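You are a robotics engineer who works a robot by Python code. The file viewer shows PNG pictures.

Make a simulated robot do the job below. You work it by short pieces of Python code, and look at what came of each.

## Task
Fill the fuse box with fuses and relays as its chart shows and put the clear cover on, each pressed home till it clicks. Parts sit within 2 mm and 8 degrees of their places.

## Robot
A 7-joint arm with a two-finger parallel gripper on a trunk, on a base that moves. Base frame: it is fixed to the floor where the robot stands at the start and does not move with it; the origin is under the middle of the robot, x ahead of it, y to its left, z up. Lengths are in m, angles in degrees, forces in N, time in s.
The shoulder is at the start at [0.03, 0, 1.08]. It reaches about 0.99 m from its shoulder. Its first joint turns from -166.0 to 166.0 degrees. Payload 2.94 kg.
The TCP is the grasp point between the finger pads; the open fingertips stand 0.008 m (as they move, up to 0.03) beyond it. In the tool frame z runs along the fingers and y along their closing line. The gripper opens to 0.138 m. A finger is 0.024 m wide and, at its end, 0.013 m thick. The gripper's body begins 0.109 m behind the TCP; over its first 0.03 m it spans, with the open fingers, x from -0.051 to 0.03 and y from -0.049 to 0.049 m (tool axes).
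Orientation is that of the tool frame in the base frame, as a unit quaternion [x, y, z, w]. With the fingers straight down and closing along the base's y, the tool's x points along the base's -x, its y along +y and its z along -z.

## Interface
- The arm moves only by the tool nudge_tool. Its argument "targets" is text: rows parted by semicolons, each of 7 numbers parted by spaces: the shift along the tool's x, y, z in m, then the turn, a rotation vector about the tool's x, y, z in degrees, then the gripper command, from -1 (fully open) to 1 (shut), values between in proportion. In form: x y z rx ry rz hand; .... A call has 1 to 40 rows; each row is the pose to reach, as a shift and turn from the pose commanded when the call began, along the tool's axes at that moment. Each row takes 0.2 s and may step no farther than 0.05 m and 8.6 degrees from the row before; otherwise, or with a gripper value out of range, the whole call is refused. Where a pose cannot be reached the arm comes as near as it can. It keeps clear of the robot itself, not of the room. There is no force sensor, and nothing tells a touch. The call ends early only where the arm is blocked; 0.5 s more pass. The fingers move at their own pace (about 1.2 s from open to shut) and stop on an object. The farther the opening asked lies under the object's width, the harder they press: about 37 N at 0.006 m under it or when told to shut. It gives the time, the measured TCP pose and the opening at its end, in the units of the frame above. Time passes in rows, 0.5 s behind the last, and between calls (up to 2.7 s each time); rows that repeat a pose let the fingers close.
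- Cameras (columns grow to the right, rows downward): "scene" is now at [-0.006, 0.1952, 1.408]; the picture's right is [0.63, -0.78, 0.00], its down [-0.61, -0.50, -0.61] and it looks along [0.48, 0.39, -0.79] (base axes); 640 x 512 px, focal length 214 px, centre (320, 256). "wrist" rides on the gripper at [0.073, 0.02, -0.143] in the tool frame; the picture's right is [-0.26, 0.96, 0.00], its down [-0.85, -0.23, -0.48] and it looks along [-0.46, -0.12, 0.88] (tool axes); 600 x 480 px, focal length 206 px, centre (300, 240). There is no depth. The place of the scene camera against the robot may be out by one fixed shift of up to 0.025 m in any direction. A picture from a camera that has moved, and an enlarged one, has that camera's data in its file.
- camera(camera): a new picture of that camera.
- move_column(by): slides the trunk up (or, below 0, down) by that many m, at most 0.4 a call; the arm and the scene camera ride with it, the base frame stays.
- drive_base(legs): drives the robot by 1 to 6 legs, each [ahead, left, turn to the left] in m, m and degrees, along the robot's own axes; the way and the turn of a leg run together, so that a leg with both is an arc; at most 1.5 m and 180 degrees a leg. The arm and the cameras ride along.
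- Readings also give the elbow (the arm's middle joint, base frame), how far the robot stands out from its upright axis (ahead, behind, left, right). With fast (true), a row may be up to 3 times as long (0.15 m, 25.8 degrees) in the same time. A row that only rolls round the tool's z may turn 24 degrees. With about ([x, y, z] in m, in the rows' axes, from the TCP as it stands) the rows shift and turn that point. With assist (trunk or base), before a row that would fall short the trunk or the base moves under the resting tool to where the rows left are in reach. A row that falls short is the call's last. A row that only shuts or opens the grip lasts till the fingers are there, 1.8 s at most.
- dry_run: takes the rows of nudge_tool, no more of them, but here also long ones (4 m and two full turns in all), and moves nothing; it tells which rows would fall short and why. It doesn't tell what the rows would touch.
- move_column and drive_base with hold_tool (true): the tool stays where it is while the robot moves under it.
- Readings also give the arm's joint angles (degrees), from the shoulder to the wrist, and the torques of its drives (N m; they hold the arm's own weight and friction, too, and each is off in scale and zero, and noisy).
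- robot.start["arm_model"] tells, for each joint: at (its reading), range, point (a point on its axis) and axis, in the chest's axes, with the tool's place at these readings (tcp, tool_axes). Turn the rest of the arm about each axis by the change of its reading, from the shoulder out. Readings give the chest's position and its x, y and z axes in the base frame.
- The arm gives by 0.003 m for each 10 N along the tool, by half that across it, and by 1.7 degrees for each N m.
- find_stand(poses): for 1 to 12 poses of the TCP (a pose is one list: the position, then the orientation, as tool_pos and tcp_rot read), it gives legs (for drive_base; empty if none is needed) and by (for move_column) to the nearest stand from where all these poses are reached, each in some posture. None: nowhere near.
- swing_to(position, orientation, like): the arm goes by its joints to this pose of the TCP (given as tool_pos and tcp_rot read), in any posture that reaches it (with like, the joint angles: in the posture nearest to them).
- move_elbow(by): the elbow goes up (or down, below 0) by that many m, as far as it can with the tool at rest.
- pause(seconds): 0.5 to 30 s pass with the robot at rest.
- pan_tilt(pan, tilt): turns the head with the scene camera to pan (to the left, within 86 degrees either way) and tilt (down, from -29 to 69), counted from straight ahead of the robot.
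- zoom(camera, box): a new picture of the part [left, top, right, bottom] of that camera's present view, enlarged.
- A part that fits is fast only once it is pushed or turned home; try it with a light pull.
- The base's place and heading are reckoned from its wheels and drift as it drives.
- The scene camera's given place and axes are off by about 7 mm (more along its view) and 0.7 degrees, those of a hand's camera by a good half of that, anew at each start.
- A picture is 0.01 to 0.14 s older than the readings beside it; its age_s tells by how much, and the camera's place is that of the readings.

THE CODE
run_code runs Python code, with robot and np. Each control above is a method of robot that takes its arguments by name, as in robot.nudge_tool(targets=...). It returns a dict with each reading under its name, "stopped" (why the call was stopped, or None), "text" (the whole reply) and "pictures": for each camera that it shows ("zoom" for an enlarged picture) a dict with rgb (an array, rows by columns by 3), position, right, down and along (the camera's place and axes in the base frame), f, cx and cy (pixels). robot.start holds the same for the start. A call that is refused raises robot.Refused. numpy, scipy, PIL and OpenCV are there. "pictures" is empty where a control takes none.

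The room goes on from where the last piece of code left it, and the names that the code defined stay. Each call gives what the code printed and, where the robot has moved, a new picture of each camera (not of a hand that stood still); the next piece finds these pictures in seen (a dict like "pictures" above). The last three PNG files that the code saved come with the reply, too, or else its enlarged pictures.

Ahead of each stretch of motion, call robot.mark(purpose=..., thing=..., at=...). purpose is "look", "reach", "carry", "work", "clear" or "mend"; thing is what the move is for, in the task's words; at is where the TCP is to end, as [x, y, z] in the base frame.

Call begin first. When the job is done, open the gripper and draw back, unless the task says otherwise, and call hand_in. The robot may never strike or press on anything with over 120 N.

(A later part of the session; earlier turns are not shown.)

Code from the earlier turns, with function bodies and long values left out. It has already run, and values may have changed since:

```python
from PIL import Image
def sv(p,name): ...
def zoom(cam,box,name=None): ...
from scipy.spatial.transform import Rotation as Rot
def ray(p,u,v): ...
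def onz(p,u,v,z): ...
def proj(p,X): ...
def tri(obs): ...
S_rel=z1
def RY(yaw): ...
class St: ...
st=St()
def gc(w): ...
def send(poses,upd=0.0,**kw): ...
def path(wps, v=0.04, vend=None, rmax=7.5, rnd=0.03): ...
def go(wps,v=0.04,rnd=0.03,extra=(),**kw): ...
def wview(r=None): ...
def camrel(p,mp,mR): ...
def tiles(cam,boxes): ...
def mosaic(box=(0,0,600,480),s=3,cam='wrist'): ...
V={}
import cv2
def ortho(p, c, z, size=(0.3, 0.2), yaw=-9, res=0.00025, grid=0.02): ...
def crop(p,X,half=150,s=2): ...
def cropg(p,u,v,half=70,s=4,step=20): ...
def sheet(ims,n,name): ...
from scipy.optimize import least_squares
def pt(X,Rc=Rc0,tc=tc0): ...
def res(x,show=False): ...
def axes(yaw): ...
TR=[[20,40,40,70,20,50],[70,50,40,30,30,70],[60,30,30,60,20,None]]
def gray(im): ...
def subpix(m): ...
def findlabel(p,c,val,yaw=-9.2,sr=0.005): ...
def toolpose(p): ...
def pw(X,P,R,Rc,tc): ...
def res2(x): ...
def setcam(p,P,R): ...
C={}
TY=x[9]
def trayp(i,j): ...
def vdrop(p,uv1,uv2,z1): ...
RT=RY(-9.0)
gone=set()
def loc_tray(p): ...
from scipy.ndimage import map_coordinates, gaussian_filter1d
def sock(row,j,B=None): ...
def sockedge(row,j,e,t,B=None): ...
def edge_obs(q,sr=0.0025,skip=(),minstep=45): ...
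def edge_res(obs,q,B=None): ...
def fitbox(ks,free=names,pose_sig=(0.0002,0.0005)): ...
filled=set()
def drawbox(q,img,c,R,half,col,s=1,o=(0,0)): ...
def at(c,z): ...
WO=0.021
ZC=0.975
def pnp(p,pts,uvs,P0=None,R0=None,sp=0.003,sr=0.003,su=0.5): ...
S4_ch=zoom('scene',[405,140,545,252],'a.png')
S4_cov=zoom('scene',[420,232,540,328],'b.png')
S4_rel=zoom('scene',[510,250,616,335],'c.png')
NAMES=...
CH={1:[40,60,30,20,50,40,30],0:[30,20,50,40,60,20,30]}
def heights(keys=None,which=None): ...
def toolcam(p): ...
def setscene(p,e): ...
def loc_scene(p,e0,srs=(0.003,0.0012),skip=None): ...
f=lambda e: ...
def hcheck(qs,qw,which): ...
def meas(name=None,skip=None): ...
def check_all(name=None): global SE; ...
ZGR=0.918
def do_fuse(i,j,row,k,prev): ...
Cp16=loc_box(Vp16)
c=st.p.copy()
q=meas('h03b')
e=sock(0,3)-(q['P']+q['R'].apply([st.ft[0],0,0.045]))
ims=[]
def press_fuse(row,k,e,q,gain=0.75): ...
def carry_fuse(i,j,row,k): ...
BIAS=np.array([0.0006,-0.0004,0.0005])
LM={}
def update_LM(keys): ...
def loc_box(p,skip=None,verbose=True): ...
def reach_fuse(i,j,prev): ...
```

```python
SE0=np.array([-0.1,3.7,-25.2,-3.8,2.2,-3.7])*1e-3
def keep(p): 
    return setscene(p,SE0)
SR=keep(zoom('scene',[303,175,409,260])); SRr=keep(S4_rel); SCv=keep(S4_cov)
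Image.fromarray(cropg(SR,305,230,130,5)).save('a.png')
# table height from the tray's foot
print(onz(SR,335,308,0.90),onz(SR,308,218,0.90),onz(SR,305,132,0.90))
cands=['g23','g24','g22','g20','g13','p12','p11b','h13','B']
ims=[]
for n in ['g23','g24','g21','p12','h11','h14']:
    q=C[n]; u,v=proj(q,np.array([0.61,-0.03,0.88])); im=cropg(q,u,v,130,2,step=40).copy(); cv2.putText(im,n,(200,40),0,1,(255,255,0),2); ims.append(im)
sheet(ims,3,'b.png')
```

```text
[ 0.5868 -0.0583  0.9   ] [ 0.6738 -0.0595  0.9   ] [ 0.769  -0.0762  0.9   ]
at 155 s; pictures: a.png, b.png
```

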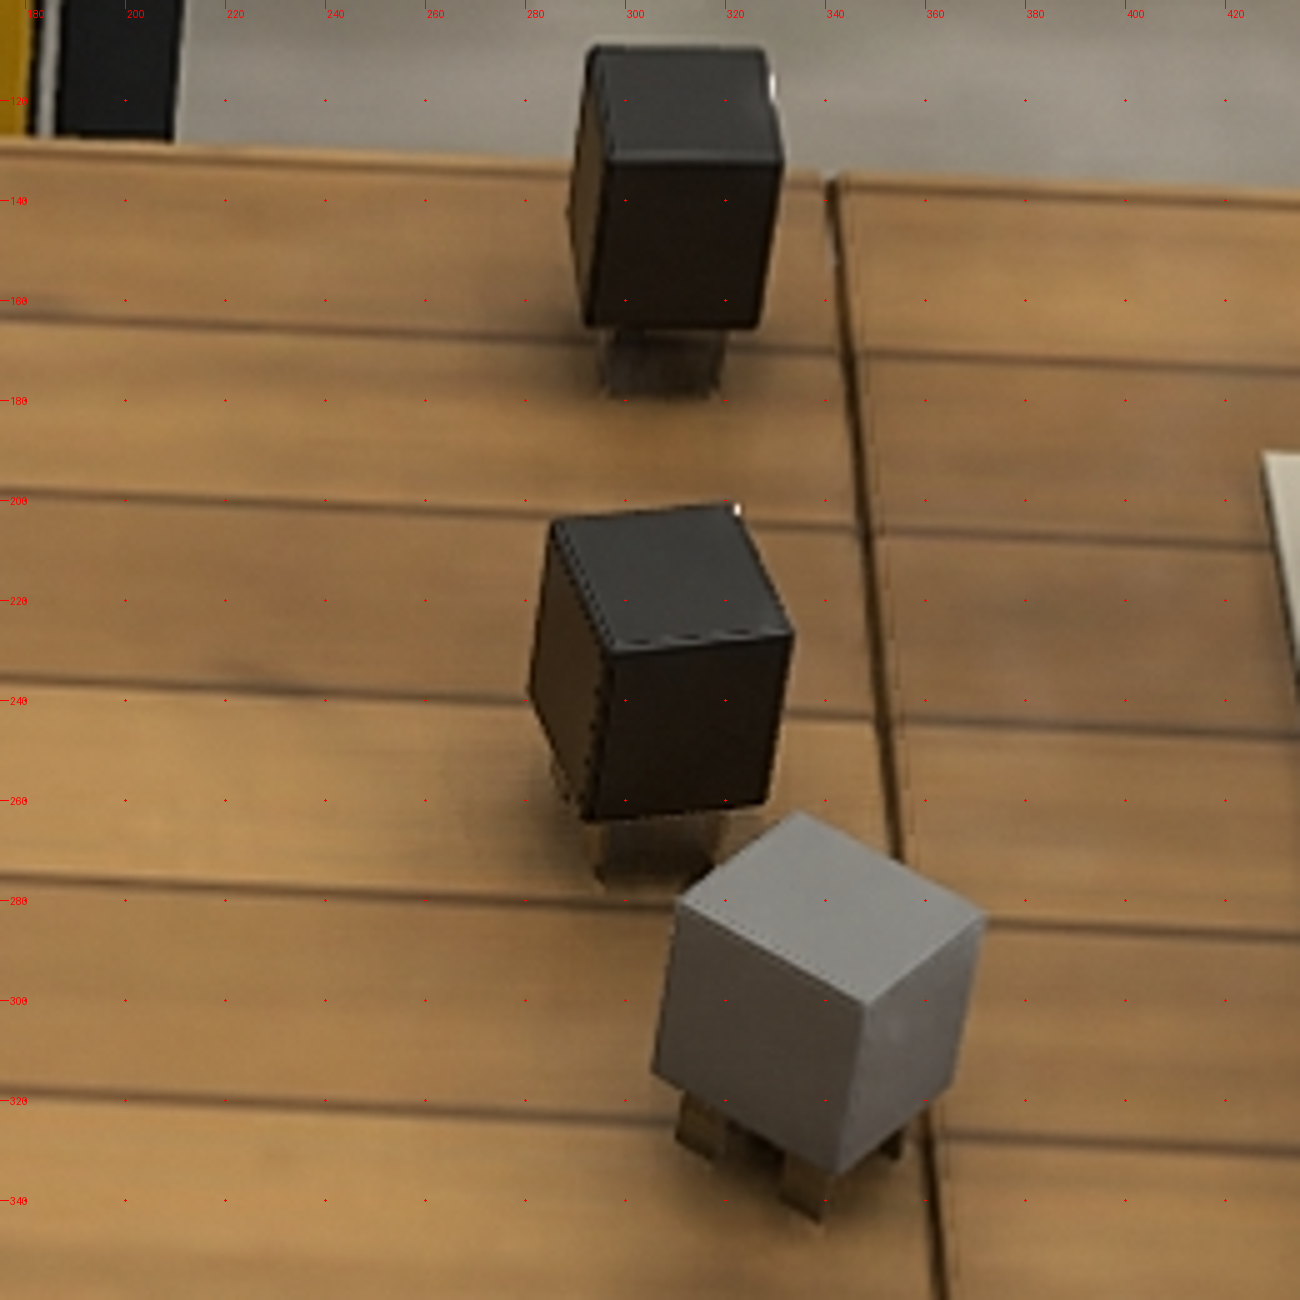

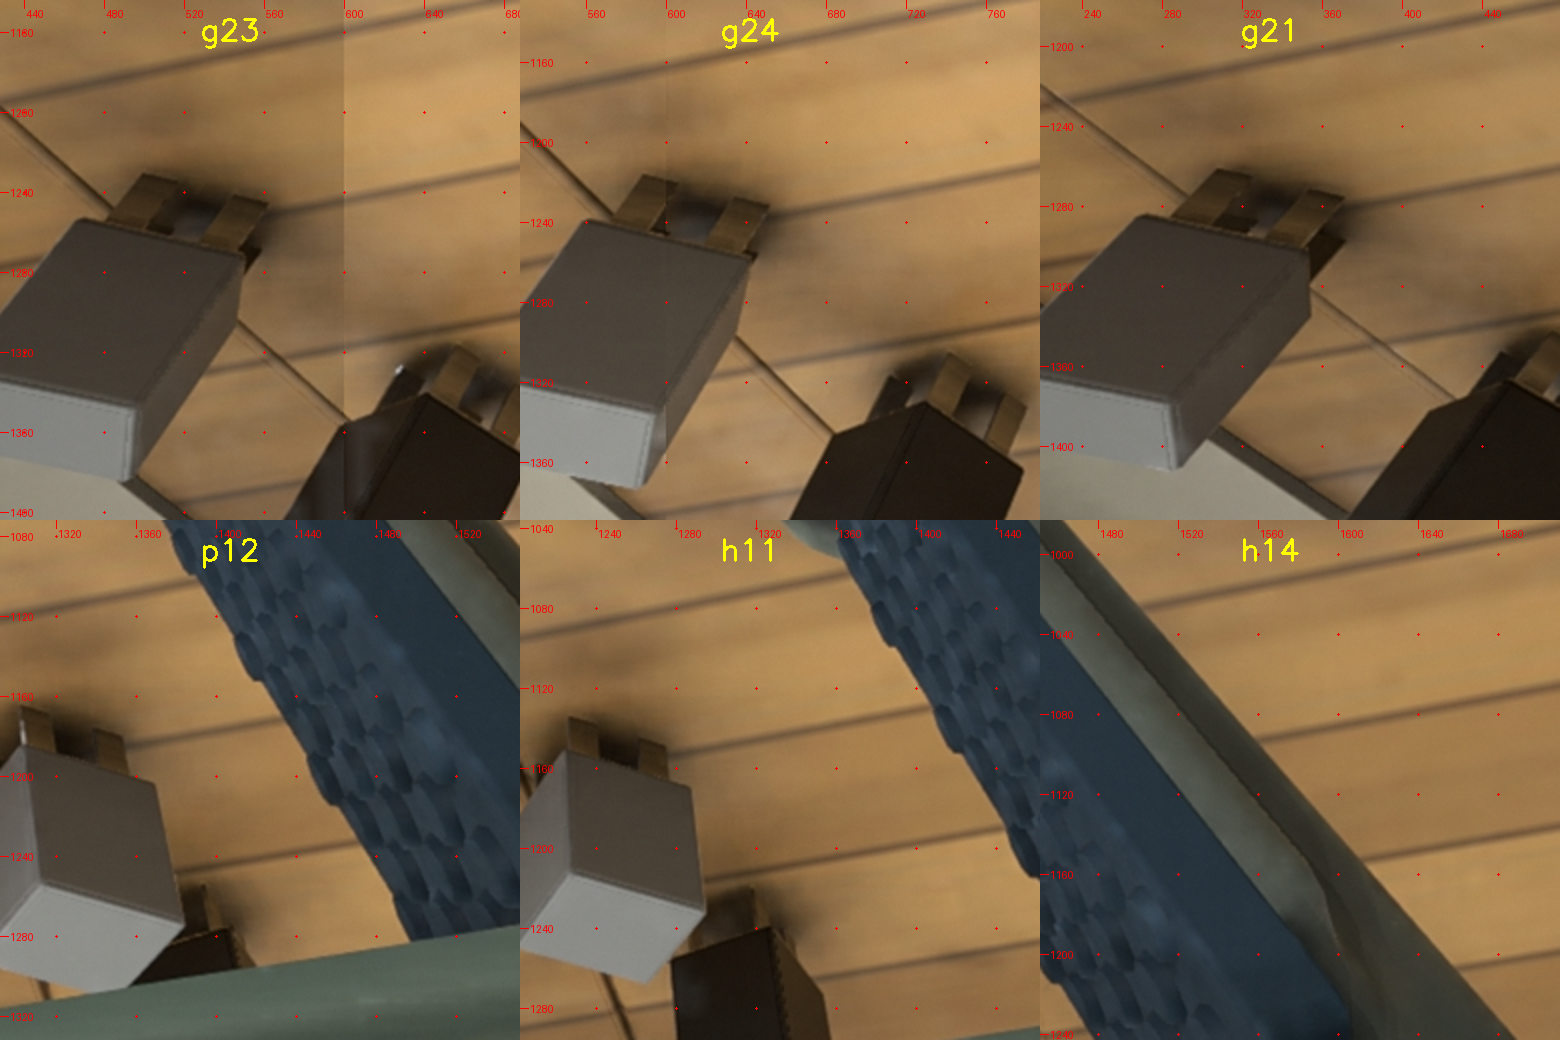

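```python
def rc(c,yaw,dims,sx,sy,top):
    a,b=axes(yaw); return np.array(c)+a*sx*dims[0]/2+b*sy*dims[1]/2-[0,0,0 if top else dims[2]]
# (camera, sx, sy, top, u, v)
oG=[(SR,1,1,1,310,280),(SR,-1,1,1,347.5,301),(SR,-1,-1,1,372.5,283),(SR,1,-1,1,334.5,262),(SR,1,1,0,305,314),(SR,-1,1,0,342,335),(SR,-1,-1,0,365,317),
 (C['h11'],-1,1,1,1227,1211),(C['h11'],1,1,1,1295,1230),(C['h11'],1,-1,1,1265,1267),(C['h11'],-1,1,0,1223,1152),(C['h11'],1,1,0,1287,1169),
 (C['g23'],1,1,1,497,1348),(C['g23'],1,-1,1,492,1384),(C['g23'],-1,1,0,468,1253),(C['g23'],1,1,0,550,1271)]
f=lambda x:np.concatenate([proj(q,rc(x[:3],x[3],x[4:],sx,sy,t))-[u,v] for q,sx,sy,t,u,v in oG])
s=least_squares(f,[0.58,-0.05,0.9,35,0.029,0.025,0.03]); print(s.x,s.fun.round(1))
RD=s.x[4:]; ZT=s.x[2]; REL={'g1':s.x[:4]}
print('pin foot',tri([(SR,338.5,344),(C['h11'],1227,1134),(C['g23'],499,1231)]))
def fitrel(obs,x0,z=None):
    z=ZT if z is None else z
    f=lambda x:np.concatenate([proj(q,rc([x[0],x[1],z],x[2],RD,sx,sy,t))-[u,v] for q,sx,sy,t,u,v in obs])
    s=least_squares(f,x0,x_scale=[.001,.001,1]); print(s.x,s.fun.round(1)); return np.array([s.x[0],s.x[1],z,s.x[2]])
REL['b1']=fitrel([(SR,1,1,1,285.5,204),(SR,1,-1,1,323,200),(SR,-1,-1,1,334,226.5),(SR,-1,1,1,297,230),(SR,-1,1,0,292,264.5),(SR,-1,-1,0,328.5,261),(SR,1,1,0,280.5,238),(C['h11'],-1,1,0,1327,1239),(C['h11'],-1,-1,0,1278,1255),(C['g24'],-1,1,0,729,1329),(C['g24'],1,1,0,779,1362),(C['g24'],-1,-1,0,684,1346)],[0.66,-0.05,0])
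REL['b2']=fitrel([(SR,1,1,1,292.5,109),(SR,1,-1,1,328,109),(SR,-1,-1,1,331.5,132.5),(SR,-1,1,1,296,132),(SR,-1,1,0,292,165.5),(SR,-1,-1,0,327,166)],[0.76,-0.05,-5])
sheet([cropg(SRr,230,205,80,5),cropg(SRr,412,345,90,5)],2,'a.png')
```

```text
[ 0.6147 -0.0686  0.8963 41.3     0.0279  0.0243  0.0265] [ 0.4  0.9  0.7  0.8 -0.1 -0.2  0.3  0.5  0.1  0.8 -0.2  0.7  0.6 -0.3 -0.1  0.4 -0.8  0.7  0.3 -0.2  1.7 -1.7  0.3  0.2 -0.8  0.5  1.4 -0.  -0.3
  0.3  0.   1.2]
pin foot (array([ 0.6005, -0.0691,  0.8587]), [0.00034144760337429816, 6.744288847436074e-05, 0.000285211956941475])
[ 0.6808 -0.0624  4.3774] [-0.3  0.9 -1.   1.2  0.3  0.9 -0.3  1.2 -0.1  0.5  0.2  0.2  0.3  0.5 -0.3 -0.6 -2.1  0.4  1.3  0.1  1.4  2.  -0.3  0.5]
[ 0.7882 -0.0854 -5.9488] [ 0.2  0.5 -0.3  0.9  0.4 -0.2  0.2 -0.1 -0.2 -0.4 -0.3 -0.5]
at 155 s; pictures: a.png
```

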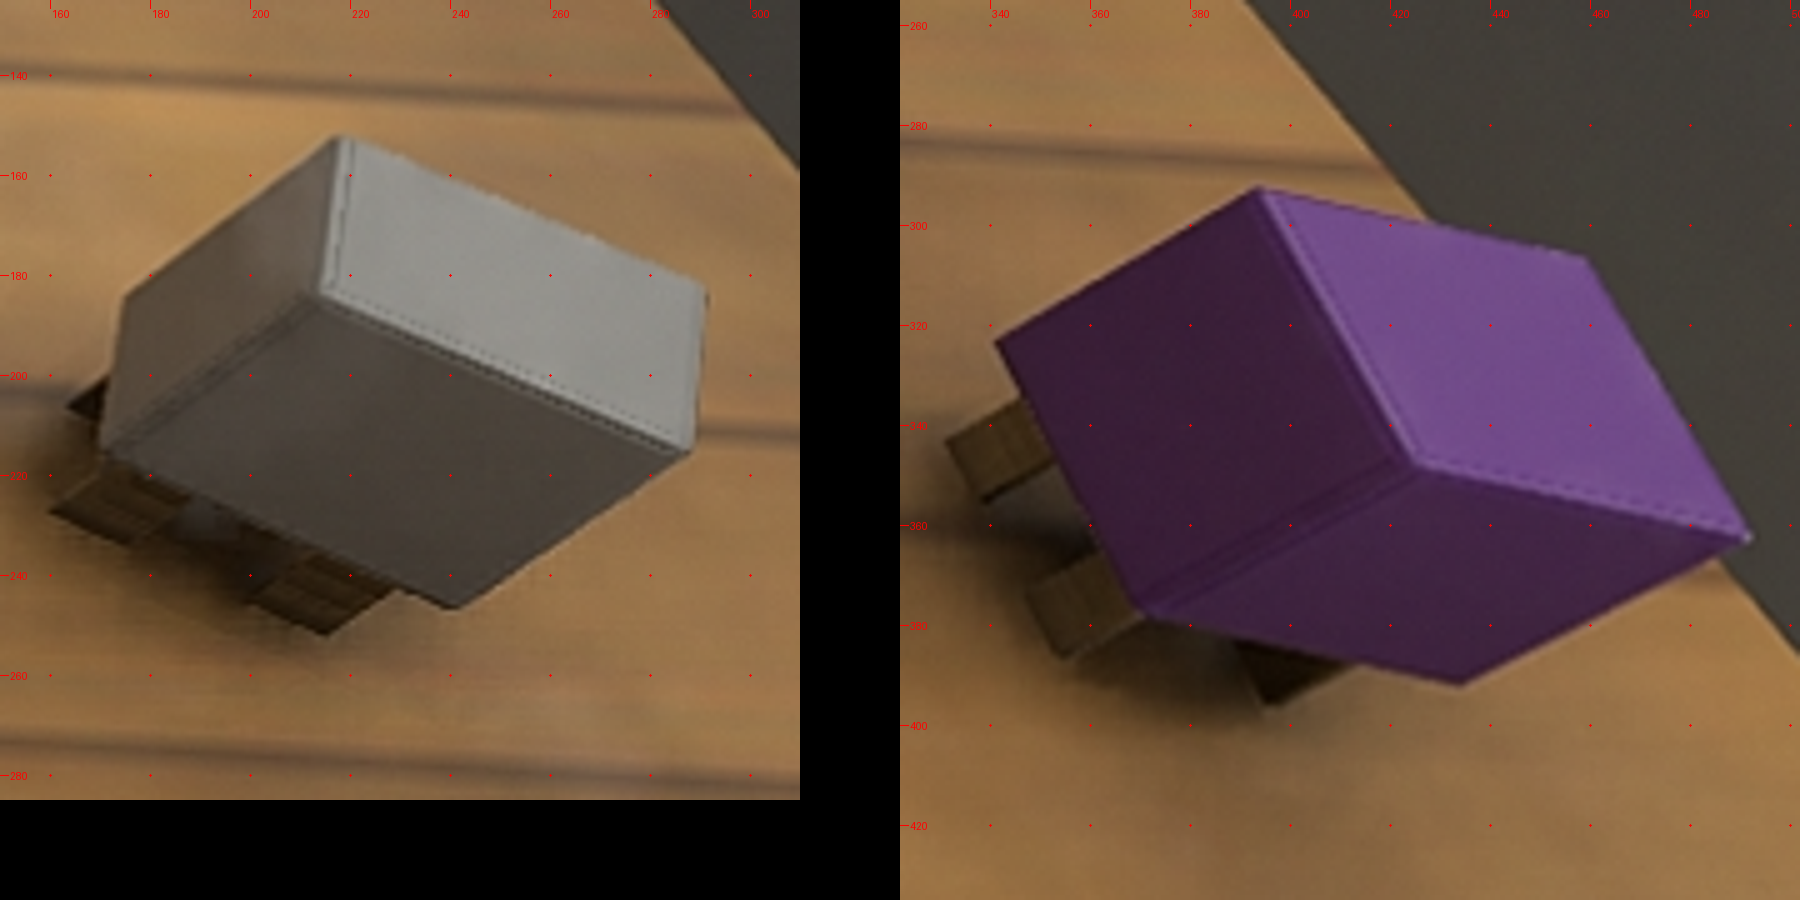

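```python
REL['g2']=fitrel([(SRr,-1,-1,1,214,184),(SRr,1,-1,1,289,215.5),(SRr,1,1,1,291.5,183),(SRr,-1,1,1,217,152),(SRr,-1,-1,0,170,215),(SRr,1,-1,0,241,247),(SRr,-1,1,0,174.5,184)],[0.33,-0.55,-120])
REL['p']=fitrel([(SRr,1,1,1,394,292),(SRr,-1,1,1,425,349),(SRr,-1,-1,1,492.5,362.5),(SRr,1,-1,1,459.5,306.5),(SRr,1,1,0,341,323),(SRr,-1,1,0,371,378),(SRr,-1,-1,0,435,392)],[0.26,-0.6,-10])
ZTAB=0.8587
Sn=keep(robot.camera(camera='scene')['pictures']['scene']); S4c=keep(S4_ch)
print('chart foot L',onz(Sn,380.5,238,ZTAB),'base back L',onz(Sn,374,207,ZTAB),'foot R',onz(S4c,440,476,ZTAB))
S1r=S_rel
print('chart top L',tri([(Sn,392,145),(setscene(S_rel,SE0),273,40)]))
ims=[ortho(Sn,(0.55,-0.25),ZTAB,(1.0,0.8),yaw=0,res=0.001)]
Image.fromarray(ims[0]).save('a.png')
def rows_for(poses):
    out=[]
    for P,R,w in poses:
        d=st.R.inv().apply(P-st.p); rv=(st.R.inv()*R).as_rotvec(degrees=True); out.append(' '.join('%.5f'%x for x in [*d,*rv,gc(w)]))
    return '; '.join(out)
for k,v in REL.items():
    yaw=(v[3]+9+90)%180-90-9
    r=robot.dry_run(targets=rows_for([(at(st.p,0.98),RT,0.04),(at(v,0.98),RY(yaw),0.04),(at(v,0.911),RY(yaw),0.04)])); print(k,v,yaw,r['text'])
print(st.last['text'])
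```

```text
[   0.3144   -0.5556 -134.2355] [-0.3  0.1 -1.4  0.1 -1.1 -1.   0.9 -0.3  0.6  1.   0.3  0.2  1.1  0.1]
[  0.2367  -0.5761 -21.3868] [-0.9  0.8 -0.  -0.9  0.9  0.3 -0.4  0.1  0.2  0.2 -0.7 -0.5  0.9 -0. ]
chart foot L [ 0.5632 -0.1395  0.8587] base back L [ 0.7505 -0.1647  0.8587] foot R [ 0.4976 -0.5562  0.8587]
chart top L (array([ 0.5507, -0.094 ,  1.1829]), [0.00040955583842281027, 0.0004095558384227095])
g1 [ 0.6147 -0.0686  0.8963 41.3   ] 41.29995410164776 every row is in reach
b1 [ 0.6808 -0.0624  0.8963  4.3774] 4.377441077754455 every row is in reach
b2 [ 0.7882 -0.0854  0.8963 -5.9488] -5.948782508713492 would fall short: row 2, 3 (row 2: the arm is stretched; short by 0.072 m and 0.0 degrees; no clear posture reaches the last pose from here; it does with the base 0.2 m ahead and 0.0 to the left; it does with the tool turned by [-3.0, -30.0, 0.0] degrees about the base axes; with assist the robot looks for a place from which the rows are in reach)
g2 [   0.3144   -0.5556    0.8963 -134.2355] 45.76452687991039 every row is in reach
p [  0.2367  -0.5761   0.8963 -21.3868] -21.386837510297653 every row is in reach
time_s: 154.7
tool_pos: [0.3324, -0.1387, 0.9294]
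tcp_rot: [0.079, 0.997, 0.001, 0.001]
gripper_width: 0.009
joint angles: [12.8, 5.7, -12.5, 131.3, 2.1, 43.1, -17.7]
joint torques: [-0.54, -10.59, -0.56, -6.73, -0.16, 0.05, 0.09]
elbow: [0.0944, -0.0223, 1.4334]
joints allow a turn about the tool's z of: [190.0, -160.0]
trunk travel left (down, up): [-0.3, 0.154]
robot x, y, heading: [0.0021, -0.0041, 0.2]
stands out: [0.386, 0.283, 0.283, 0.283]
chest position: [-0.0003, -0.0008, 1.0781]
chest axes: [[1.0, 0.0, -0.0002], [0.0, 1.0, 0.0], [0.0002, 0.0, 1.0]]
head pan, tilt: [-4.9, 47.9]
at 155 s; pictures: scene, wrist, a.png
```

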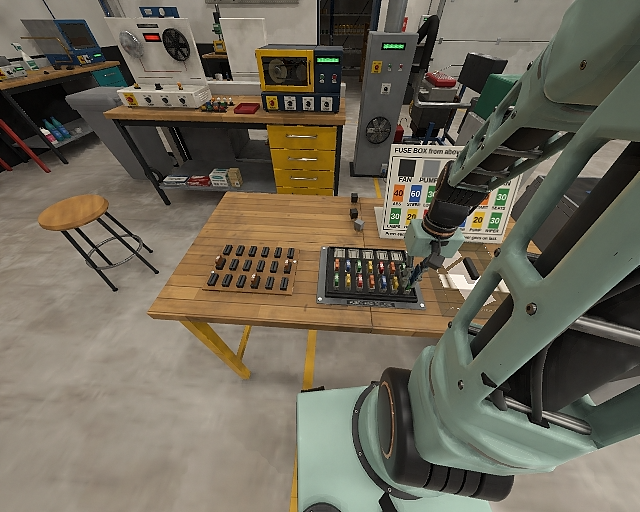

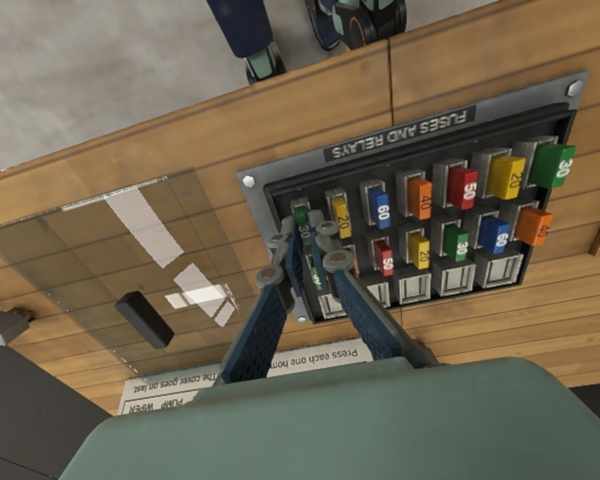

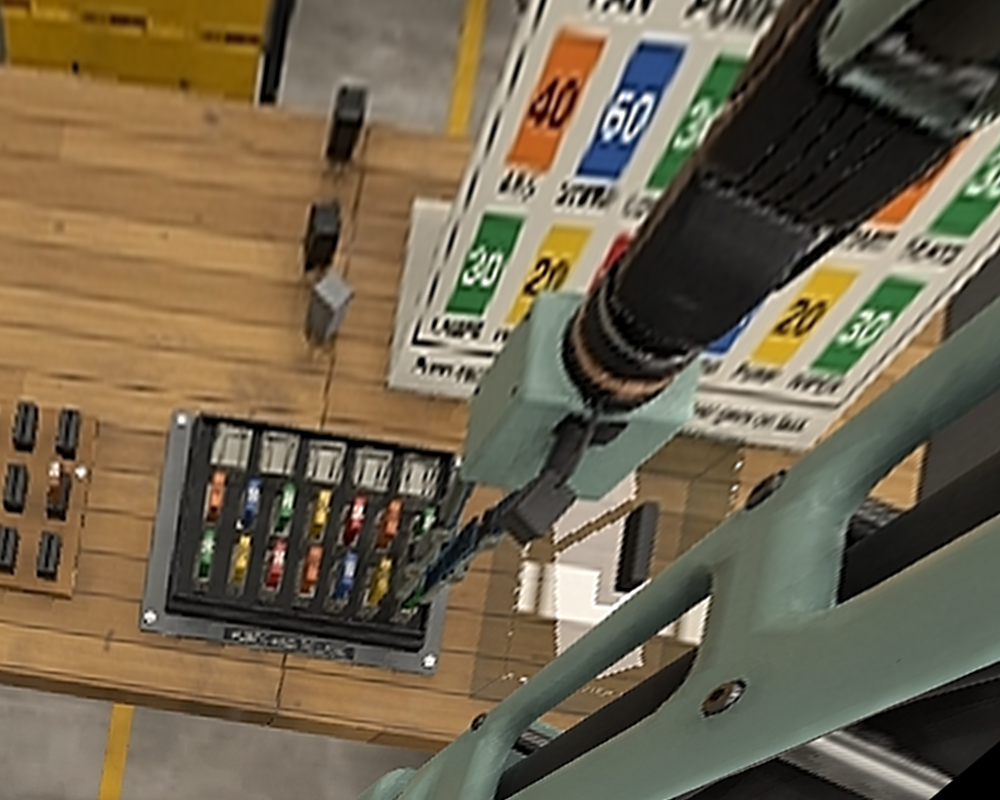

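```python
Vc=mosaic(s=4); Cc=loc_box(Vc)
Image.fromarray(cropg(Cc,520,1120,520,1,step=100)).save('a.png')
Image.fromarray(cropg(Cp16,520,1000,520,1,step=100)).save('b.png')
Image.fromarray(cropg(SCv,330,260,260,2,step=40)).save('c.png')
o,d=ray(Sn,392,145); a,b=axes(-9); t=((np.array([0.5632,-0.1395,0])-o)@b)/(d@b); print('chart top left',o+t*d)
```

```text
box loc n 27 7 med 0.033 P [ 0.334  -0.1393  0.9292] P-cmd [-1.32  0.08 -1.71] P-read [ 1.3  -0.08 -0.31] rot-cmd [ 0.08 -0.16 -0.11]
chart top left [ 0.7171 -0.1639  1.1179]
at 155 s; pictures: a.png, b.png, c.png
```

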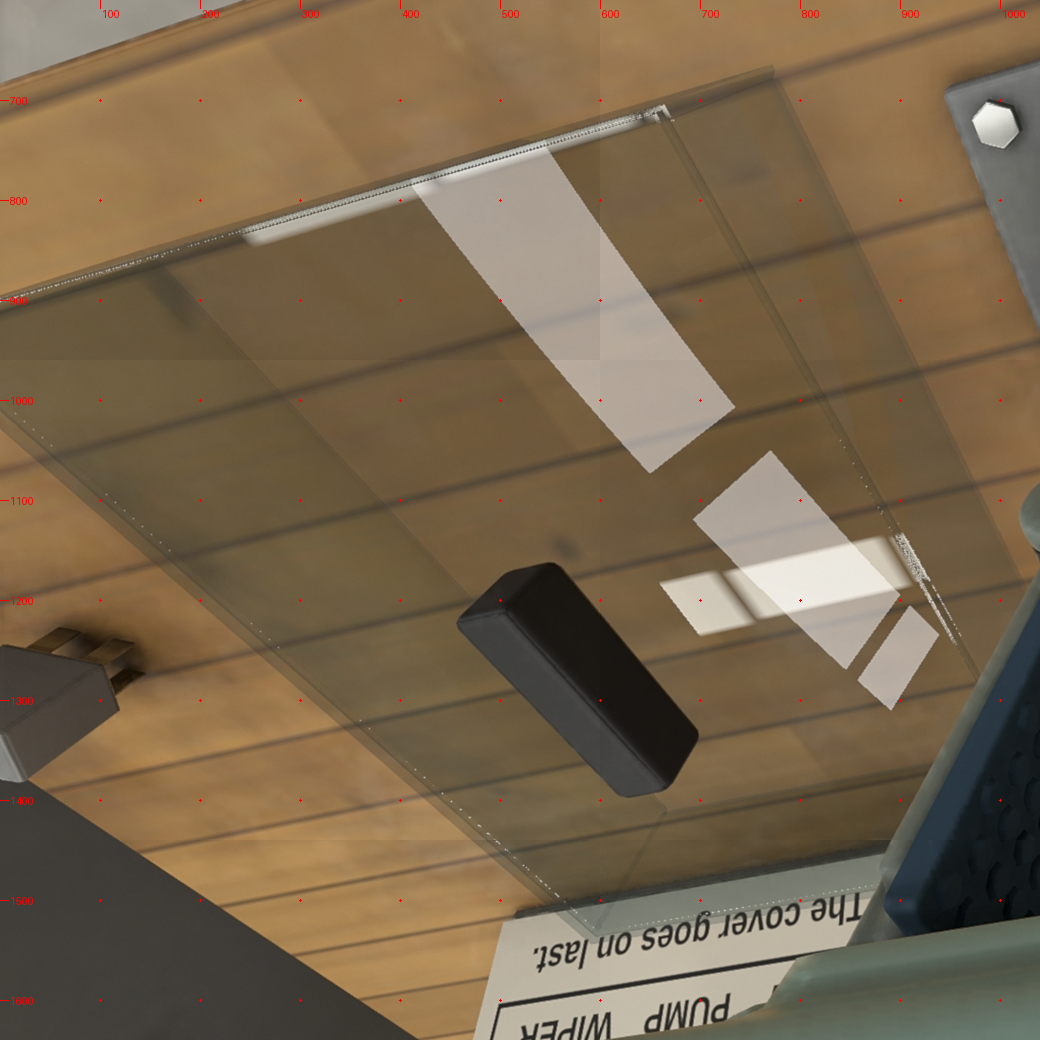

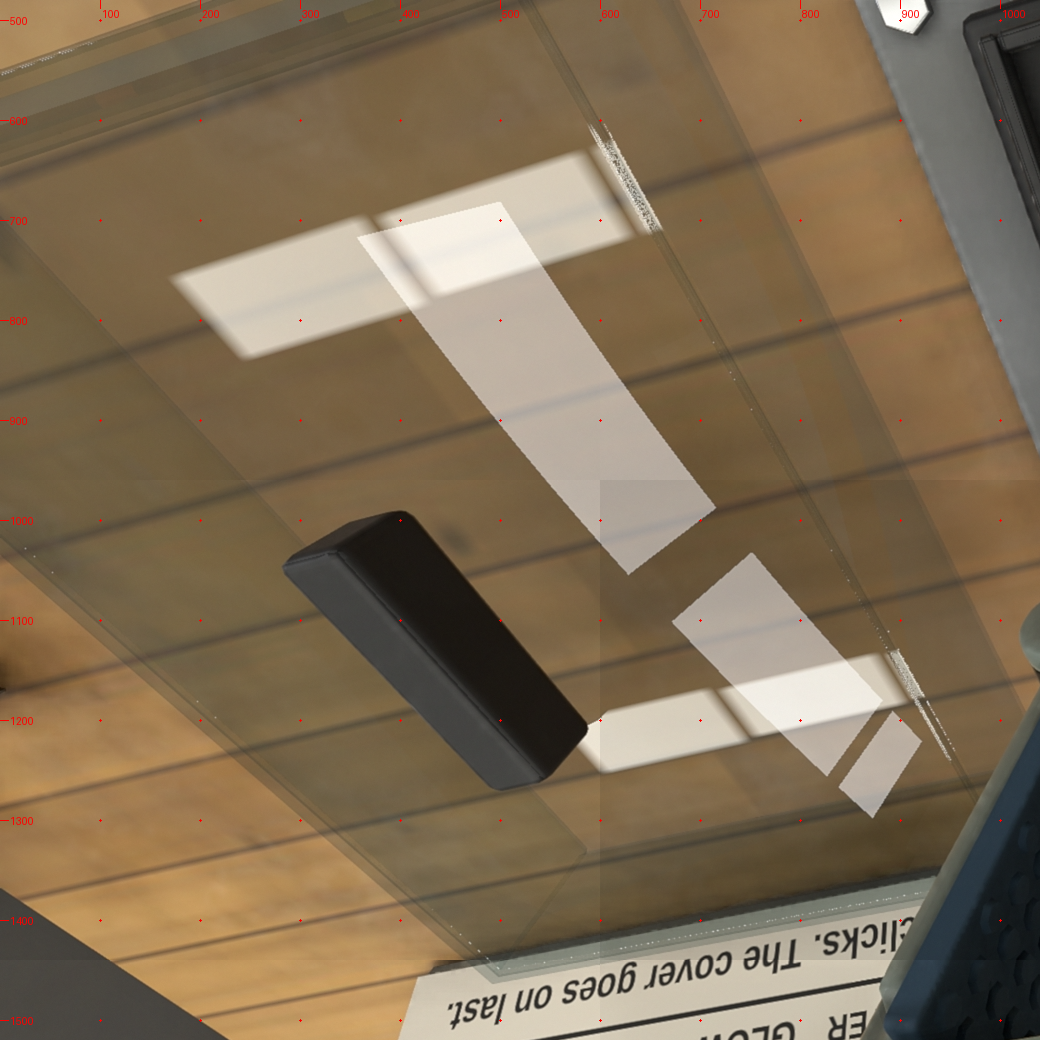

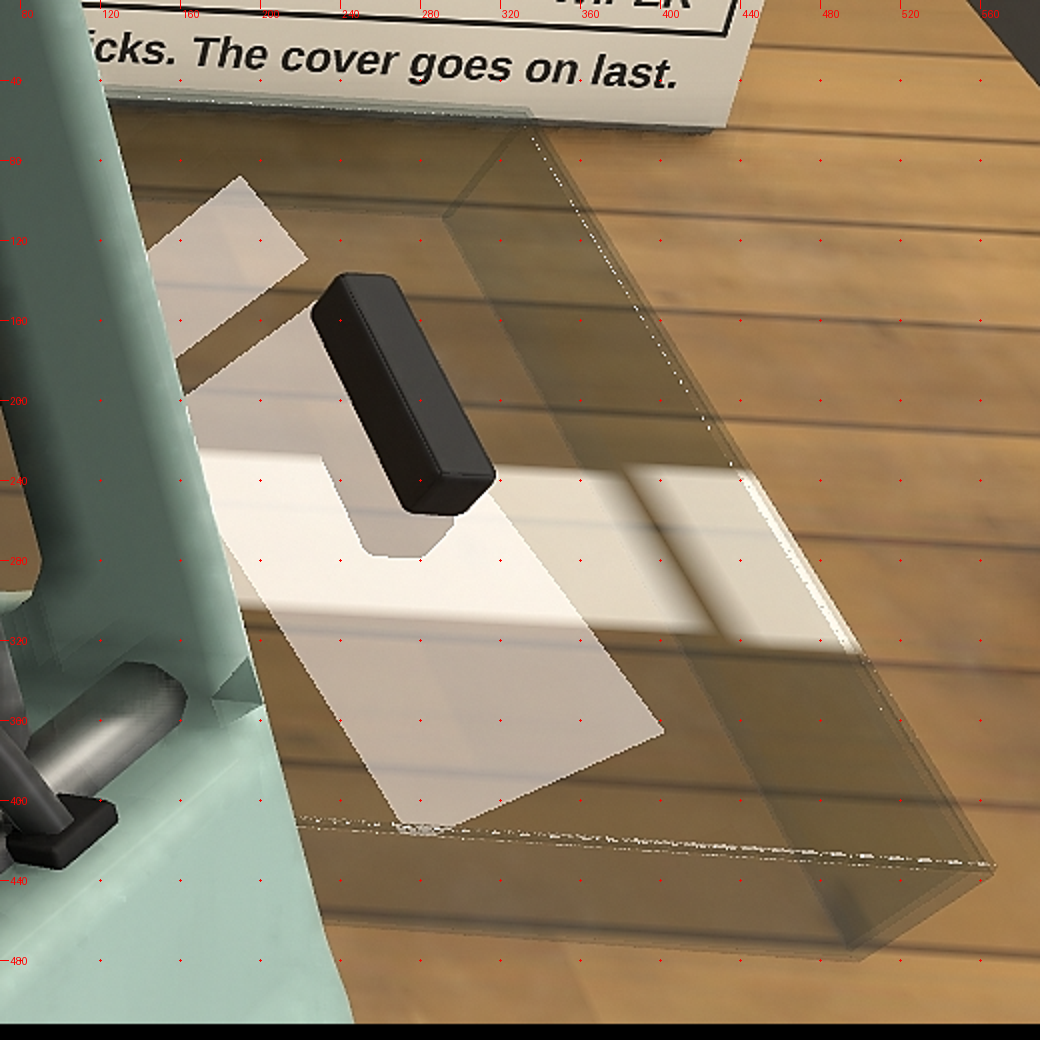

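```python
print('top far right',tri([(Cc,596,1536),(Cp16,495,1462),(SCv,335,54)]))
print('bot far right in',tri([(Cc,665,1411),(Cp16,587,1331),(SCv,291,108)]))
print('handle near-right top',tri([(Cc,456,1222),(Cp16,283,1048),(SCv,318,236)]))
print('handle near-left top',tri([(Cc,503,1208),(Cp16,333,1032),(SCv,290,236)]))
print('handle far-left top',tri([(Cc,664,1391),(Cp16,544,1260),(SCv,241,137)]))
print('near left foot',onz(Cc,773,666,ZTAB),'near right foot',onz(SCv,500,481,ZTAB))
print('near left top',onz(Cc,664,705,0.906),'near right top',onz(SCv,568,434,0.906))
print('grey relay in wrist',onz(Cc,22,1381,ZT),[rc(REL['g2'][:3],REL['g2'][3],RD,i,j,1) for i in(-1,1) for j in(-1,1)])
```

```text
top far right (array([ 0.4706, -0.4439,  0.9039]), [0.00099266248742641, 0.0009133906093978266, 0.00032092392993522337])
bot far right in (array([ 0.4659, -0.4376,  0.8607]), [0.0008340182168260508, 0.0001901306675677211, 0.0006832984490601345])
handle near-right top (array([ 0.3257, -0.3307,  0.9255]), [0.000744715291611939, 0.000139292233619433, 0.0006605130200594695])
handle near-left top (array([ 0.3268, -0.3165,  0.9262]), [0.0008968072035040574, 0.0005533343910450973, 0.0004270762709891541])
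handle far-left top (array([ 0.3941, -0.3288,  0.9256]), [0.0004043163826707392, 0.0002946859343723517, 0.0002810006330919493])
near left foot [ 0.2511 -0.2184  0.8587] near right foot [ 0.2207 -0.3995  0.8587]
near left top [ 0.2511 -0.2176  0.906 ] near right top [ 0.2216 -0.3995  0.906 ]
grey relay in wrist [ 0.332  -0.5557  0.8963] [array([ 0.3154, -0.5371,  0.8963]), array([ 0.3328, -0.5541,  0.8963]), array([ 0.2959, -0.5571,  0.8963]), array([ 0.3133, -0.5741,  0.8963])]
at 155 s; pictures: none, as the robot has not moved
```

```python
RD=np.array([0.0285,0.0247,0.0268])
def ryaw(v): return (v[3]+9+90)%180-90-9
def cuboid_edges(q,c,R,half):
    # visible edges of a box: (p0,p1,is_silhouette)
    cam=R.inv().apply(q['position']-c); out=[]
    for ax in range(3):
        o=[i for i in range(3) if i!=ax]
        for s0 in(-1,1):
            for s1 in(-1,1):
                v0=s0*cam[o[0]]>half[o[0]]; v1=s1*cam[o[1]]>half[o[1]]
                if v0 or v1:
                    m=np.zeros(3); m[o[0]]=s0*half[o[0]]; m[o[1]]=s1*half[o[1]]; d=np.zeros(3); d[ax]=half[ax]
                    out.append((m,d,v0!=v1))
    return out
def fit_cuboid(q,pose,x0,half,srs=(14,6,3),prior=None,mask=None):
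    img=cv2.GaussianBlur(q['rgb'].astype(np.float32),(0,0),0.8); x=np.array(x0,float)
    for sr in srs:
        c,R=pose(x); obs=[]
        for m,d,sil in cuboid_edges(q,c,R,half):
            for t in np.linspace(-0.8,0.8,9):
                L=m+t*d; u=proj(q,c+R.apply(L)); u2=proj(q,c+R.apply(L+0.05*d)); tt=(u2-u)/np.linalg.norm(u2-u); n=np.array([-tt[1],tt[0]])
                if mask is not None and mask[int(u[1]),int(u[0])]: continue
                ss=np.arange(-sr-1,sr+1.01,0.25); P=u+ss[:,None,None]*n+np.arange(-2,3)[None,:,None]*tt-0.5
                pr=np.stack([map_coordinates(img[...,k],[P[...,1],P[...,0]],order=1).mean(1) for k in range(3)],1)
                g=np.linalg.norm(np.gradient(pr,axis=0),axis=1)*4; i=4+int(np.argmax(g[4:-4]))
                if g[i]>4 and 4<i<len(ss)-5: obs.append((L,u+ss[i]*n,n,1.0 if sil else 0.5))
        Ls=np.array([o[0] for o in obs]);us=np.array([o[1] for o in obs]);ns=np.array([o[2] for o in obs]);ws=np.array([o[3] for o in obs])
        def f(x):
            c,R=pose(x); r=((proj(q,c+R.apply(Ls))-us)*ns).sum(1)*ws
            return np.r_[r,(x-x0)/prior] if prior is not None else r
        s=least_squares(f,x,loss='cauchy',f_scale=max(sr/4,0.8),x_scale='jac'); x=s.x
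    return x,len(obs),float(np.median(np.abs(s.fun)))
def overlay(q,c,R,half,name,hp=130,s=4):
    im,o=crop(q,c,hp,s); im=im.copy()
    for m,d,sil in cuboid_edges(q,c,R,half):
        uv=(proj(q,c+R.apply(np.array([m-d,m+d])))-o)*s-0.5
        cv2.line(im,tuple((uv[0]*16).astype(int)),tuple((uv[1]*16).astype(int)),(0,255,255),1,cv2.LINE_AA,4)
    Image.fromarray(im).save(name)
def rel_pose(z): return lambda x:(np.array([x[0],x[1],z-RD[2]/2]),Rot.from_euler('z',x[2],degrees=True))
def see_relay(k,name='a.png',srs=(18,8,3)):
    p=mosaic(s=4); q=setcam(p,*toolpose(p)); v=REL[k]
    x,n,e=fit_cuboid(q,rel_pose(ZT),[v[0],v[1],ryaw(v)],RD/2,srs=srs)
    print('relay',k,x,n,round(e,2),'moved',((x[:2]-v[:2])*1000).round(1),round(x[2]-ryaw(v),1),'read-cmd',((q['P']-st.p)*1000).round(1))
    overlay(q,*rel_pose(ZT)(x),RD/2,name)
    return q,x
p0=st.p.copy(); v=REL['g2']; Rg=RY(ryaw(v)); pre=at(v,0.950)
robot.mark(purpose="clear", thing="30 A fuse", at=at(p0,0.955).tolist())
send([(p0,st.R,WO)])
robot.mark(purpose="reach", thing="grey relay", at=pre.tolist())
r=go([(at(p0,0.955),RT,WO,0.02),(at(p0,0.995),RT,0.03,0.04),(at(v,0.995),Rg,0.046,0.047),(pre+[0,0,0.012],Rg,0.046,0.02),(pre,Rg,0.046,0.007)],rnd=0.025)
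q,x=see_relay('g2')
```

```text
t 155.3 pos [ 0.3335 -0.1381  0.9308] err mm [-1.8107  1.2625 -0.1584] rot err [ 0.11 -0.12 -0.06] w 0.0207 stop None
t 158.9 pos [ 0.3107 -0.5548  0.9492] err mm [-3.665   0.7964 -0.8   ] rot err [ 0.11  0.04 -0.23] w 0.0453 stop None
relay g2 [ 0.3143 -0.5539 43.9252] 79 0.56 moved [-0.1  1.7] -1.8 read-cmd [-3.   1.  -0.8]
at 159 s; pictures: scene, wrist, a.png
```

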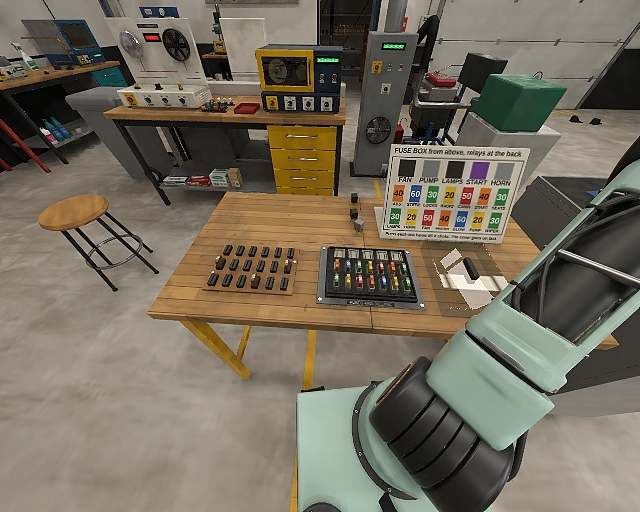

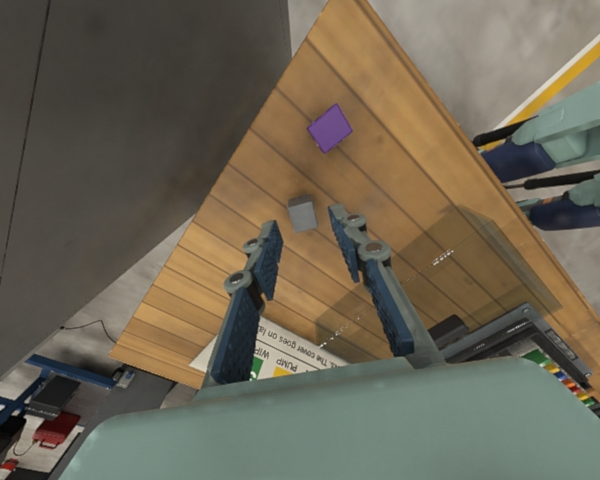

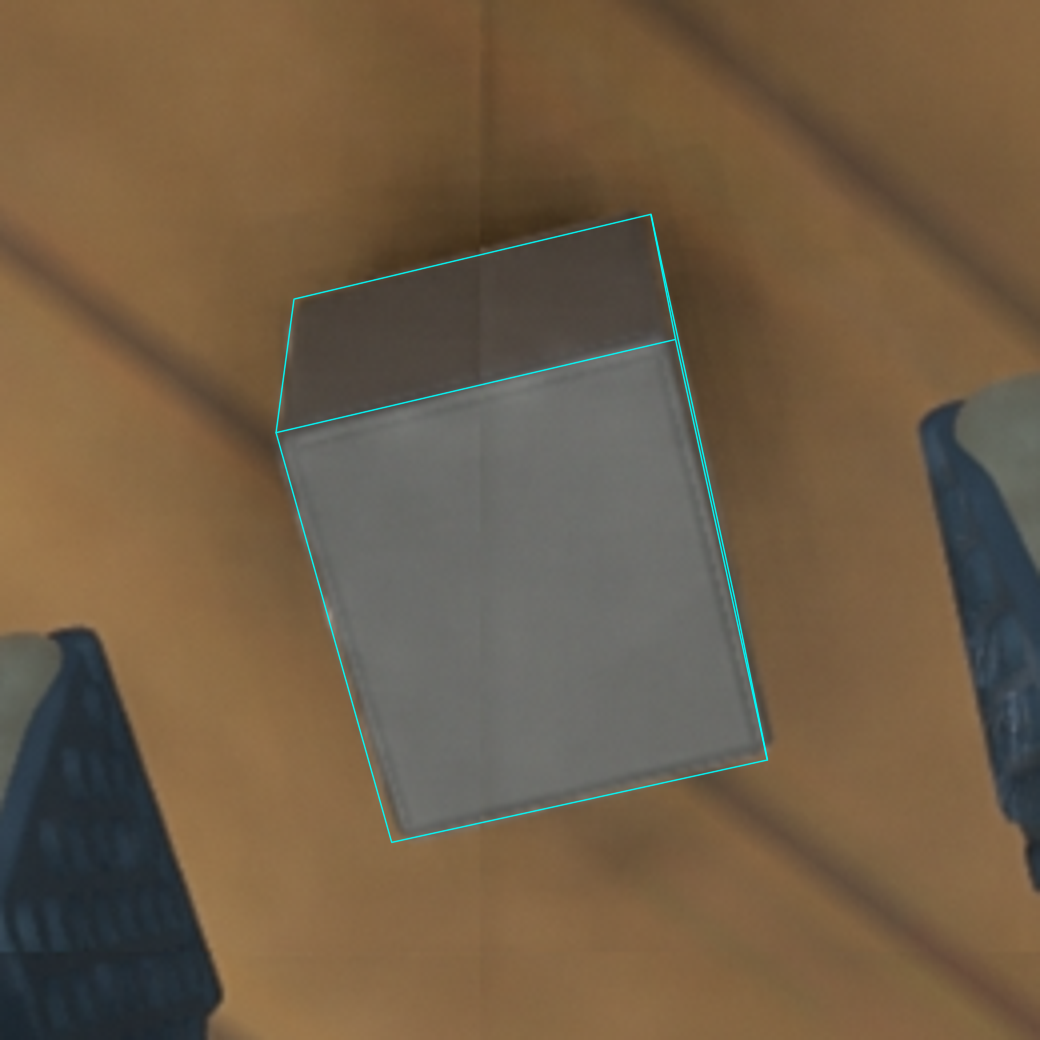

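```python
print('cabinet foot',onz(q,4*60,4*327,0),onz(q,4*185,4*222,0),onz(q,4*291,4*60,0))
xp,n,e=fit_cuboid(q,rel_pose(ZT),[REL['p'][0],REL['p'][1],REL['p'][3]],RD/2,srs=(18,8,3)); print(xp,n,e); overlay(q,*rel_pose(ZT)(xp),RD/2,'b.png')
REL['p']=np.array([xp[0],xp[1],ZT,xp[2]]); Qg2=q
def down_relay(k,q,x,dyaw=0,tilt=None,zt=None):
    off=q['P']-st.p; Rg=Rot.from_euler('z',x[2]+dyaw-ryaw(REL[k]),degrees=True)*st.R
    tgt=np.array([x[0],x[1],ZT+0.016])-off if zt is None else zt-off
    robot.mark(purpose="reach", thing=RN[k], at=(tgt+off).tolist())
    r=go([(at(tgt,0.935),Rg,st.g,0.014),(tgt,Rg,st.g,0.008)],rnd=0.004)
    REL[k]=np.array([x[0],x[1],ZT,x[2]+dyaw])
    q,x=see_relay(k,srs=(10,5,3))
    st.rt=q['R'].inv().apply(np.array([x[0],x[1],ZT])-q['P']); print('relay top in tool',(st.rt*1000).round(2))
    return q,x
RN={'g1':'grey relay','g2':'grey relay','p':'purple relay','b1':'black relay','b2':'black relay'}
q,x=down_relay('g2',q,x,dyaw=0.7)
```

```text
cabinet foot [ 2.3296 -1.4975  0.    ] [ 0.9801 -0.9171  0.    ] [ 0.0508 -0.7453  0.    ]
[  0.2363  -0.5743 -22.7106] 68 0.5505428775581533
t 160.4 pos [ 0.3135 -0.5537  0.9112] err mm [-3.7736  1.2056 -1.9027] rot err [ 0.21  0.09 -0.21] w 0.0453 stop None
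relay g2 [ 0.3141 -0.5532 43.7001] 77 0.65 moved [-0.2  0.7] -0.9 read-cmd [-3.3  1.  -1.5]
relay top in tool [-0.56  0.38 15.35]
at 160 s; pictures: scene, wrist, b.png, a.png
```

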